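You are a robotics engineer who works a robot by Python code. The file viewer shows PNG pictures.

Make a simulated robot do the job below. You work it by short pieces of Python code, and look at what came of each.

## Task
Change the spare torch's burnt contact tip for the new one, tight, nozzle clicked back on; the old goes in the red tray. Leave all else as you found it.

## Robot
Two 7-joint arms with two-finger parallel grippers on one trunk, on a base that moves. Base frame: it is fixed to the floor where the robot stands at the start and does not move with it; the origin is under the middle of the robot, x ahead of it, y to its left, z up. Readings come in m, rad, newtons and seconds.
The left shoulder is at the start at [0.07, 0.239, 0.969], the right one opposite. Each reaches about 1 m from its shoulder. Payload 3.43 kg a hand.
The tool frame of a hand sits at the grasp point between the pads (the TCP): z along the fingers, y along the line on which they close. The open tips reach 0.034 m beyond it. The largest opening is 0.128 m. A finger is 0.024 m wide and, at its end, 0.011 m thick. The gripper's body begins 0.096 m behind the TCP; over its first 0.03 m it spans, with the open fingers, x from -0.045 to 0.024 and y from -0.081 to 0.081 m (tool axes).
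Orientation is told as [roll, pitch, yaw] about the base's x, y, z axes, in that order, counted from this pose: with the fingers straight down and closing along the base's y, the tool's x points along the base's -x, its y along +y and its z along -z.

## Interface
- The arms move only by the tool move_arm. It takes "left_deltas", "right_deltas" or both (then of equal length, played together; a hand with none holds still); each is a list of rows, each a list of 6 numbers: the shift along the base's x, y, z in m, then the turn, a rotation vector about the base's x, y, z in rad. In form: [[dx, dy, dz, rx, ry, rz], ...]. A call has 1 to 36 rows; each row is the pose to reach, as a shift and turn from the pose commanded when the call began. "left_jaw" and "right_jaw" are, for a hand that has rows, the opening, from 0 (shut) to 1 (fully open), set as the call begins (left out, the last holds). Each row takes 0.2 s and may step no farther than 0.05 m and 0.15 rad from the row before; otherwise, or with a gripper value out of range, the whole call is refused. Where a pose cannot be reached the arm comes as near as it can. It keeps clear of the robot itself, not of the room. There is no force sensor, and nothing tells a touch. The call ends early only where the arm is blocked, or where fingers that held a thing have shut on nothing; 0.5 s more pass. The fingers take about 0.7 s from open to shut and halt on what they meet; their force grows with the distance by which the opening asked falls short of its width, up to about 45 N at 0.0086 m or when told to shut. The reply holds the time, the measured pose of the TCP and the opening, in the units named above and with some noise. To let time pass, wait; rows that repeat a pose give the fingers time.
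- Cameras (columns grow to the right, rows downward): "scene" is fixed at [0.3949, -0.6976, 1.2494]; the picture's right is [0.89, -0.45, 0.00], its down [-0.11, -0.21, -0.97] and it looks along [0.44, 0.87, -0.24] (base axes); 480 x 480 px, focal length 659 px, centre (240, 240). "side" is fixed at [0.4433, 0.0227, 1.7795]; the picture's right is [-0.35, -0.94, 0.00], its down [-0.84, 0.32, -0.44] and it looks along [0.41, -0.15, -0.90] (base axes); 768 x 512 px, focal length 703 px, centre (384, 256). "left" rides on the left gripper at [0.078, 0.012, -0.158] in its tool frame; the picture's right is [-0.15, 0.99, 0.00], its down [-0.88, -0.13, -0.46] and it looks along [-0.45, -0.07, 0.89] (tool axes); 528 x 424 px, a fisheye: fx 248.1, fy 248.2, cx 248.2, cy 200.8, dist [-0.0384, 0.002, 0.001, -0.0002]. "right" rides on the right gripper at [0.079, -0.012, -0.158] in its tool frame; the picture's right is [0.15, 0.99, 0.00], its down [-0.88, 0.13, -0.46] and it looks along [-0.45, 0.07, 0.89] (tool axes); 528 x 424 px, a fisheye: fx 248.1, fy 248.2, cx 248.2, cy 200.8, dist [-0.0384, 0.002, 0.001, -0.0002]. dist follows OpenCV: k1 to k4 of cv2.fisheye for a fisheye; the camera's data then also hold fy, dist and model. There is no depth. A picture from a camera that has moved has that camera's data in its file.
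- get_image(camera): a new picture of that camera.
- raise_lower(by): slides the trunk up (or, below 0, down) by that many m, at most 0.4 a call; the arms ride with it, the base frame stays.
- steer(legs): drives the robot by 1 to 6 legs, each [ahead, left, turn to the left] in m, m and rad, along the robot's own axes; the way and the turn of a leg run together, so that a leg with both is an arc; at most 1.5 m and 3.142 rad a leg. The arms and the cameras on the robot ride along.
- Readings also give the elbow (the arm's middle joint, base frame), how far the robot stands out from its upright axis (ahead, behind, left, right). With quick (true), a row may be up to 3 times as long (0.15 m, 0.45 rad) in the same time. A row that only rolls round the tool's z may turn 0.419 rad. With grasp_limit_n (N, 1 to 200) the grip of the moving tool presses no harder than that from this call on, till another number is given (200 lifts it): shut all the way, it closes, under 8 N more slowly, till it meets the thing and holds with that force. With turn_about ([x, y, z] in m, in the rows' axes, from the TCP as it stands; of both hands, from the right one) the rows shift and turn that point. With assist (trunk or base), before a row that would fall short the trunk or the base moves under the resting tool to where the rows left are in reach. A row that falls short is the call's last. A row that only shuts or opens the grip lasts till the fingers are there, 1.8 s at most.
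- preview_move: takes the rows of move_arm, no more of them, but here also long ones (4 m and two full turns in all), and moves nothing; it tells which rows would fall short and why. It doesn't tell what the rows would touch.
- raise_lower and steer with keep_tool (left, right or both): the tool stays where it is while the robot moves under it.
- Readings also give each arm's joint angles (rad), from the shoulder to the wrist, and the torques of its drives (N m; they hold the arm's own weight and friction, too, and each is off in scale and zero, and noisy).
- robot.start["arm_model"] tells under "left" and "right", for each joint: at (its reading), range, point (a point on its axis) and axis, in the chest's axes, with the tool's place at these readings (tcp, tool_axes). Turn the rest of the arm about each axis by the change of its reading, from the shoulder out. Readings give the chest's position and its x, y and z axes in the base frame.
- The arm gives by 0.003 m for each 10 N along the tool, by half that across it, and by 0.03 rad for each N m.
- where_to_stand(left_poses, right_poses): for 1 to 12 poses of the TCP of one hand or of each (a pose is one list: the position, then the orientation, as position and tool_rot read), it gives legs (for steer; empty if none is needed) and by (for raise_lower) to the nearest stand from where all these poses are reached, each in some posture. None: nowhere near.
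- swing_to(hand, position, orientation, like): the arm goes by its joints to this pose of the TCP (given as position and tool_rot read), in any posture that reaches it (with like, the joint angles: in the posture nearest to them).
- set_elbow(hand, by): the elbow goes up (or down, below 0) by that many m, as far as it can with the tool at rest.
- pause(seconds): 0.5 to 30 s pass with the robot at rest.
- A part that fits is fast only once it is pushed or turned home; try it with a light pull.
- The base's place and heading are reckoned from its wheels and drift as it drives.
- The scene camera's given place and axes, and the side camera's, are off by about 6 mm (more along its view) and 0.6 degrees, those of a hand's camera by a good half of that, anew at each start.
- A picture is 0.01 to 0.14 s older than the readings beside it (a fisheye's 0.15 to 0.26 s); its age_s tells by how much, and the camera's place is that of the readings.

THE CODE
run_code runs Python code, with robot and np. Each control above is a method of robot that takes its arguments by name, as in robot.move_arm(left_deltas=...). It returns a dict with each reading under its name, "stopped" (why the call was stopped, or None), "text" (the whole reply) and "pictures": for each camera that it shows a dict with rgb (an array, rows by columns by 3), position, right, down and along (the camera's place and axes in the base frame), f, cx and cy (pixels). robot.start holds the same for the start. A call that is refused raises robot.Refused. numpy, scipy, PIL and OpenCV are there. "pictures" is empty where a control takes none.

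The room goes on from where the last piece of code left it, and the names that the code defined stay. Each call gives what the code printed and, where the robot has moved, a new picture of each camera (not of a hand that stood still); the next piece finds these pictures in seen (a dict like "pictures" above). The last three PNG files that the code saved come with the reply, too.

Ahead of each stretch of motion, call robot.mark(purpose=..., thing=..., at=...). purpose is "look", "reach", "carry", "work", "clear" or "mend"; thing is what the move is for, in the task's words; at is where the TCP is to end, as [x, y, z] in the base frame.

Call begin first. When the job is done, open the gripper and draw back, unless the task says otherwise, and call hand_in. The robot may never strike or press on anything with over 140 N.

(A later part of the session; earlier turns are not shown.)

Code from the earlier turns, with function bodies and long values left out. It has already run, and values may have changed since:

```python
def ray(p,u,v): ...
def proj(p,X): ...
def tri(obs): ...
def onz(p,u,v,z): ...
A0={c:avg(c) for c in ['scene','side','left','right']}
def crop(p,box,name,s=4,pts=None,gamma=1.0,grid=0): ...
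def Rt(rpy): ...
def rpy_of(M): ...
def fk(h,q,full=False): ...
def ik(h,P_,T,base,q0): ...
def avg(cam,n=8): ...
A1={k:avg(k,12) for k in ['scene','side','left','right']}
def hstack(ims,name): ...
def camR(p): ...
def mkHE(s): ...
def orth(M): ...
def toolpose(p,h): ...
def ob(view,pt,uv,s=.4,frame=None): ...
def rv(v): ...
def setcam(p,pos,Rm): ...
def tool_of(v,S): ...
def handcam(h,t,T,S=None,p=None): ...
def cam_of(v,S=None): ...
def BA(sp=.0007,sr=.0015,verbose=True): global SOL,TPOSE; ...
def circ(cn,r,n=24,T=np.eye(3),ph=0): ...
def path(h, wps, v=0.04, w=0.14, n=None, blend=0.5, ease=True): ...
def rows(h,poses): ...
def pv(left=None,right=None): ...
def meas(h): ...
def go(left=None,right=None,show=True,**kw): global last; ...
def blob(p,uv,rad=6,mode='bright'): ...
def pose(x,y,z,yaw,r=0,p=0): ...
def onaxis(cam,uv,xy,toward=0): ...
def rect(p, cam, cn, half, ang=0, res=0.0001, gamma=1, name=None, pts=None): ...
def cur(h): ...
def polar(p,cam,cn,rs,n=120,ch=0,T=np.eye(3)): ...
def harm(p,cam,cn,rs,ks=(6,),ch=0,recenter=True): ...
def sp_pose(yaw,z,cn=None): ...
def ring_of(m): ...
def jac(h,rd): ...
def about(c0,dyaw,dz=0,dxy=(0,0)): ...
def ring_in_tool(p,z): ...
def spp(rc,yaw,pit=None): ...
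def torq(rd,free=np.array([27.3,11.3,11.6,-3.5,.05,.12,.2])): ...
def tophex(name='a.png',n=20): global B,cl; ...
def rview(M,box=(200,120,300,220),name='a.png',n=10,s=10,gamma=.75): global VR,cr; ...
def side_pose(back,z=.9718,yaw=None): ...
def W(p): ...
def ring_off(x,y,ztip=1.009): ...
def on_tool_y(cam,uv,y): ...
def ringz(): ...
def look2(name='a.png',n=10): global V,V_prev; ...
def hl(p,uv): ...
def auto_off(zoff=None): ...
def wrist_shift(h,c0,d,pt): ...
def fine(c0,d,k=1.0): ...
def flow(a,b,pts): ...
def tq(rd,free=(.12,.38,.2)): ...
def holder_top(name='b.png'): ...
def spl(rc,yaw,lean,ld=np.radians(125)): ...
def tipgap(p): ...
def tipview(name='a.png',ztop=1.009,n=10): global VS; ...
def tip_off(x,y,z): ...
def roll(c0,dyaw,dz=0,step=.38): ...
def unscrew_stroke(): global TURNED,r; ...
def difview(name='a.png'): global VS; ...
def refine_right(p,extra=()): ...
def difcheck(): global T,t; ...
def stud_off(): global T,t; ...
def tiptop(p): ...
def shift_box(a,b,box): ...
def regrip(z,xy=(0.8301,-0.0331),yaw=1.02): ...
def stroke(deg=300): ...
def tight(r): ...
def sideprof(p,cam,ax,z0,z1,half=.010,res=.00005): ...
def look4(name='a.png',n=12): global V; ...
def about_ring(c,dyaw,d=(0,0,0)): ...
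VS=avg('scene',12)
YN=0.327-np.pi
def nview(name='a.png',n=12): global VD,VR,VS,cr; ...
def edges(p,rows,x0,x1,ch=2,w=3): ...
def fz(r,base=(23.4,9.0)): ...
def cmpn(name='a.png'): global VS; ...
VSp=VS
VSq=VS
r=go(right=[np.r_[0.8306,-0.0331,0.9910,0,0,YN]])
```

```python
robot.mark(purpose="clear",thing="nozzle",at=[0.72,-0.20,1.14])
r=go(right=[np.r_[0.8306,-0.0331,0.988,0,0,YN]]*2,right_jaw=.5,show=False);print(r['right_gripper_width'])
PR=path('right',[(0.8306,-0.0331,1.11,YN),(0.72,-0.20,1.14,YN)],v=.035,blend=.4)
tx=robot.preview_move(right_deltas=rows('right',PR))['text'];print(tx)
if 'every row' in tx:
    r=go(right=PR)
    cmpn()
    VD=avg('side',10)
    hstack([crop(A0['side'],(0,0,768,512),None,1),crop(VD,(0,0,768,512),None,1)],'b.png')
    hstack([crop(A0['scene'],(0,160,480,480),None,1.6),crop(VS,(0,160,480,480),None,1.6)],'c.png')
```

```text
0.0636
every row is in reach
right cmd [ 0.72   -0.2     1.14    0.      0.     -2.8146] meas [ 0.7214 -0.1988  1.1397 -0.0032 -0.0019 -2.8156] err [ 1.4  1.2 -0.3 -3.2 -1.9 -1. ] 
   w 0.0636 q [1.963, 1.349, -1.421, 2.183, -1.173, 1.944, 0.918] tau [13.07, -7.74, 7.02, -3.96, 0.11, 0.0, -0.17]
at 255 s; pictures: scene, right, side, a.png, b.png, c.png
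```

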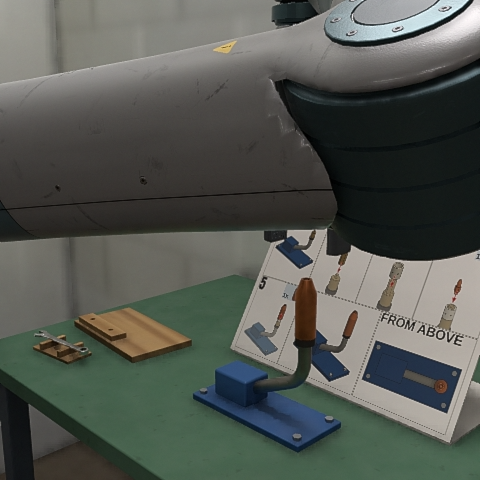

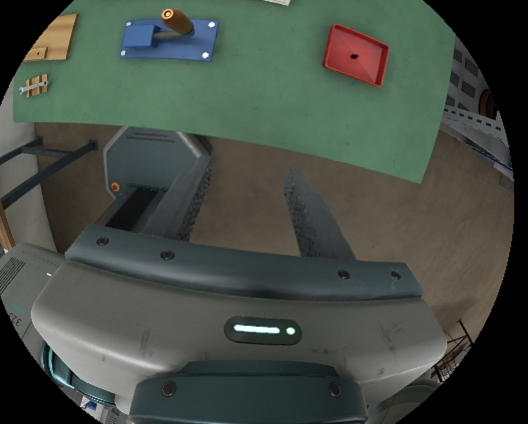

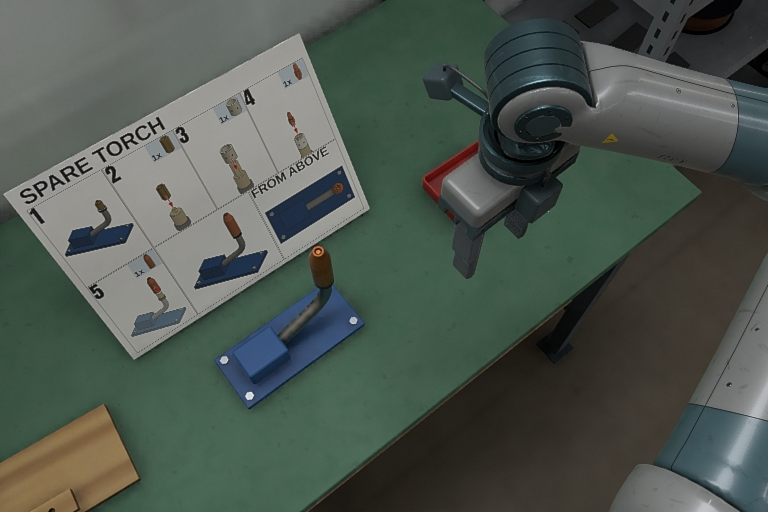

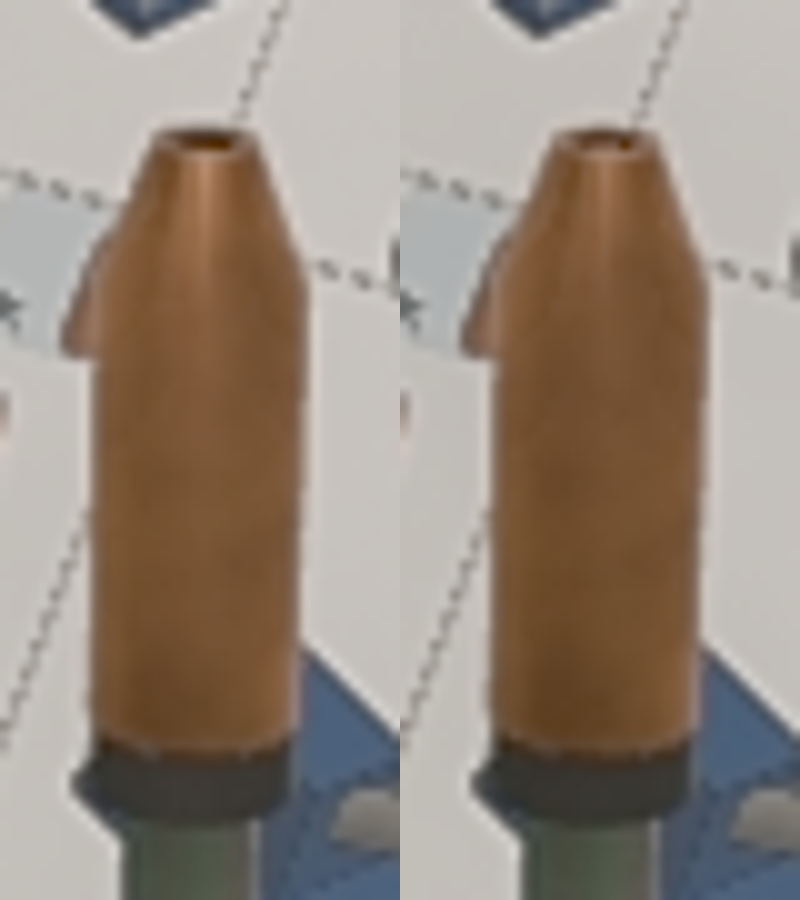

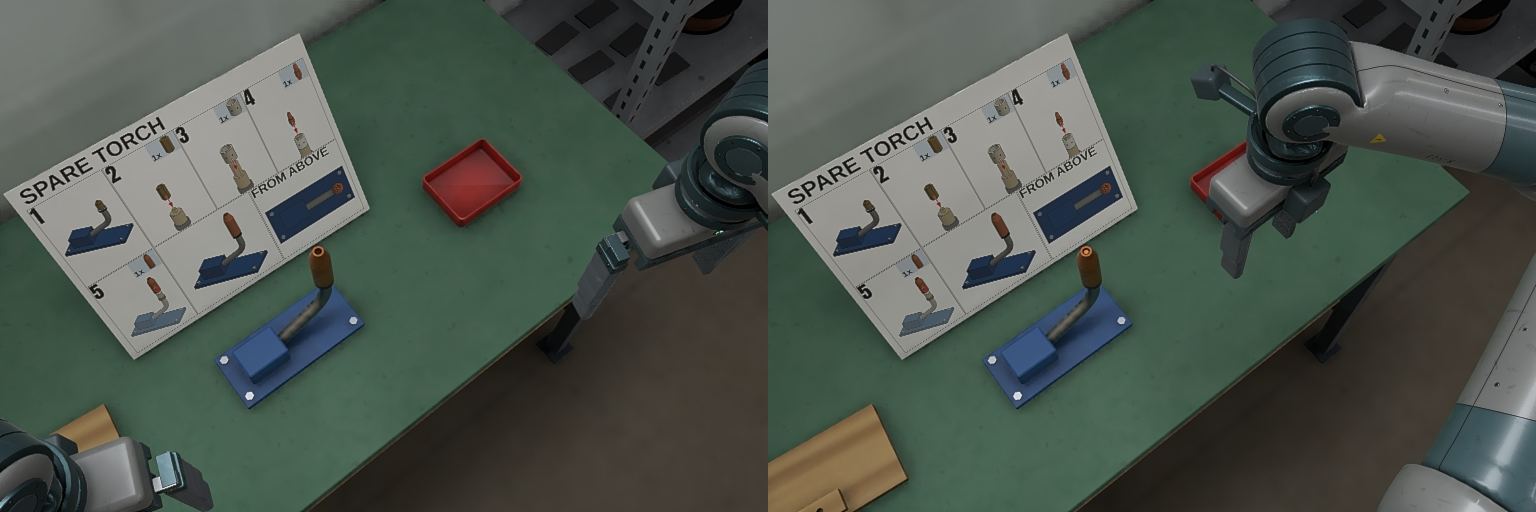

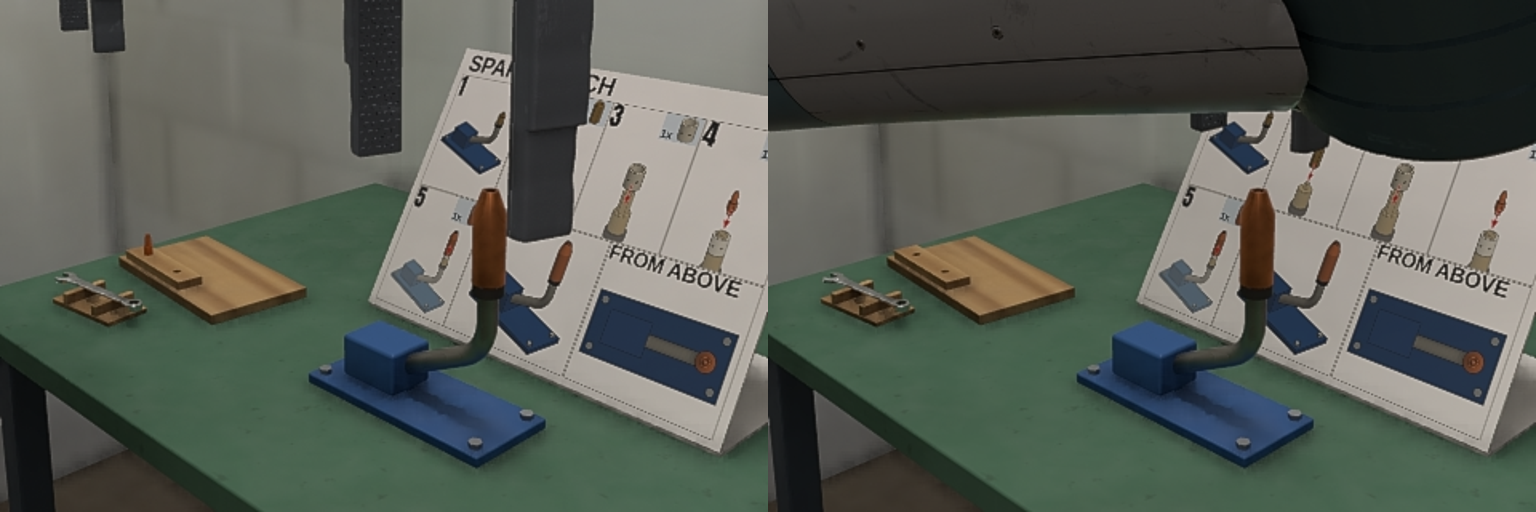

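Request:
hand_in()

```text
Handed in.
```

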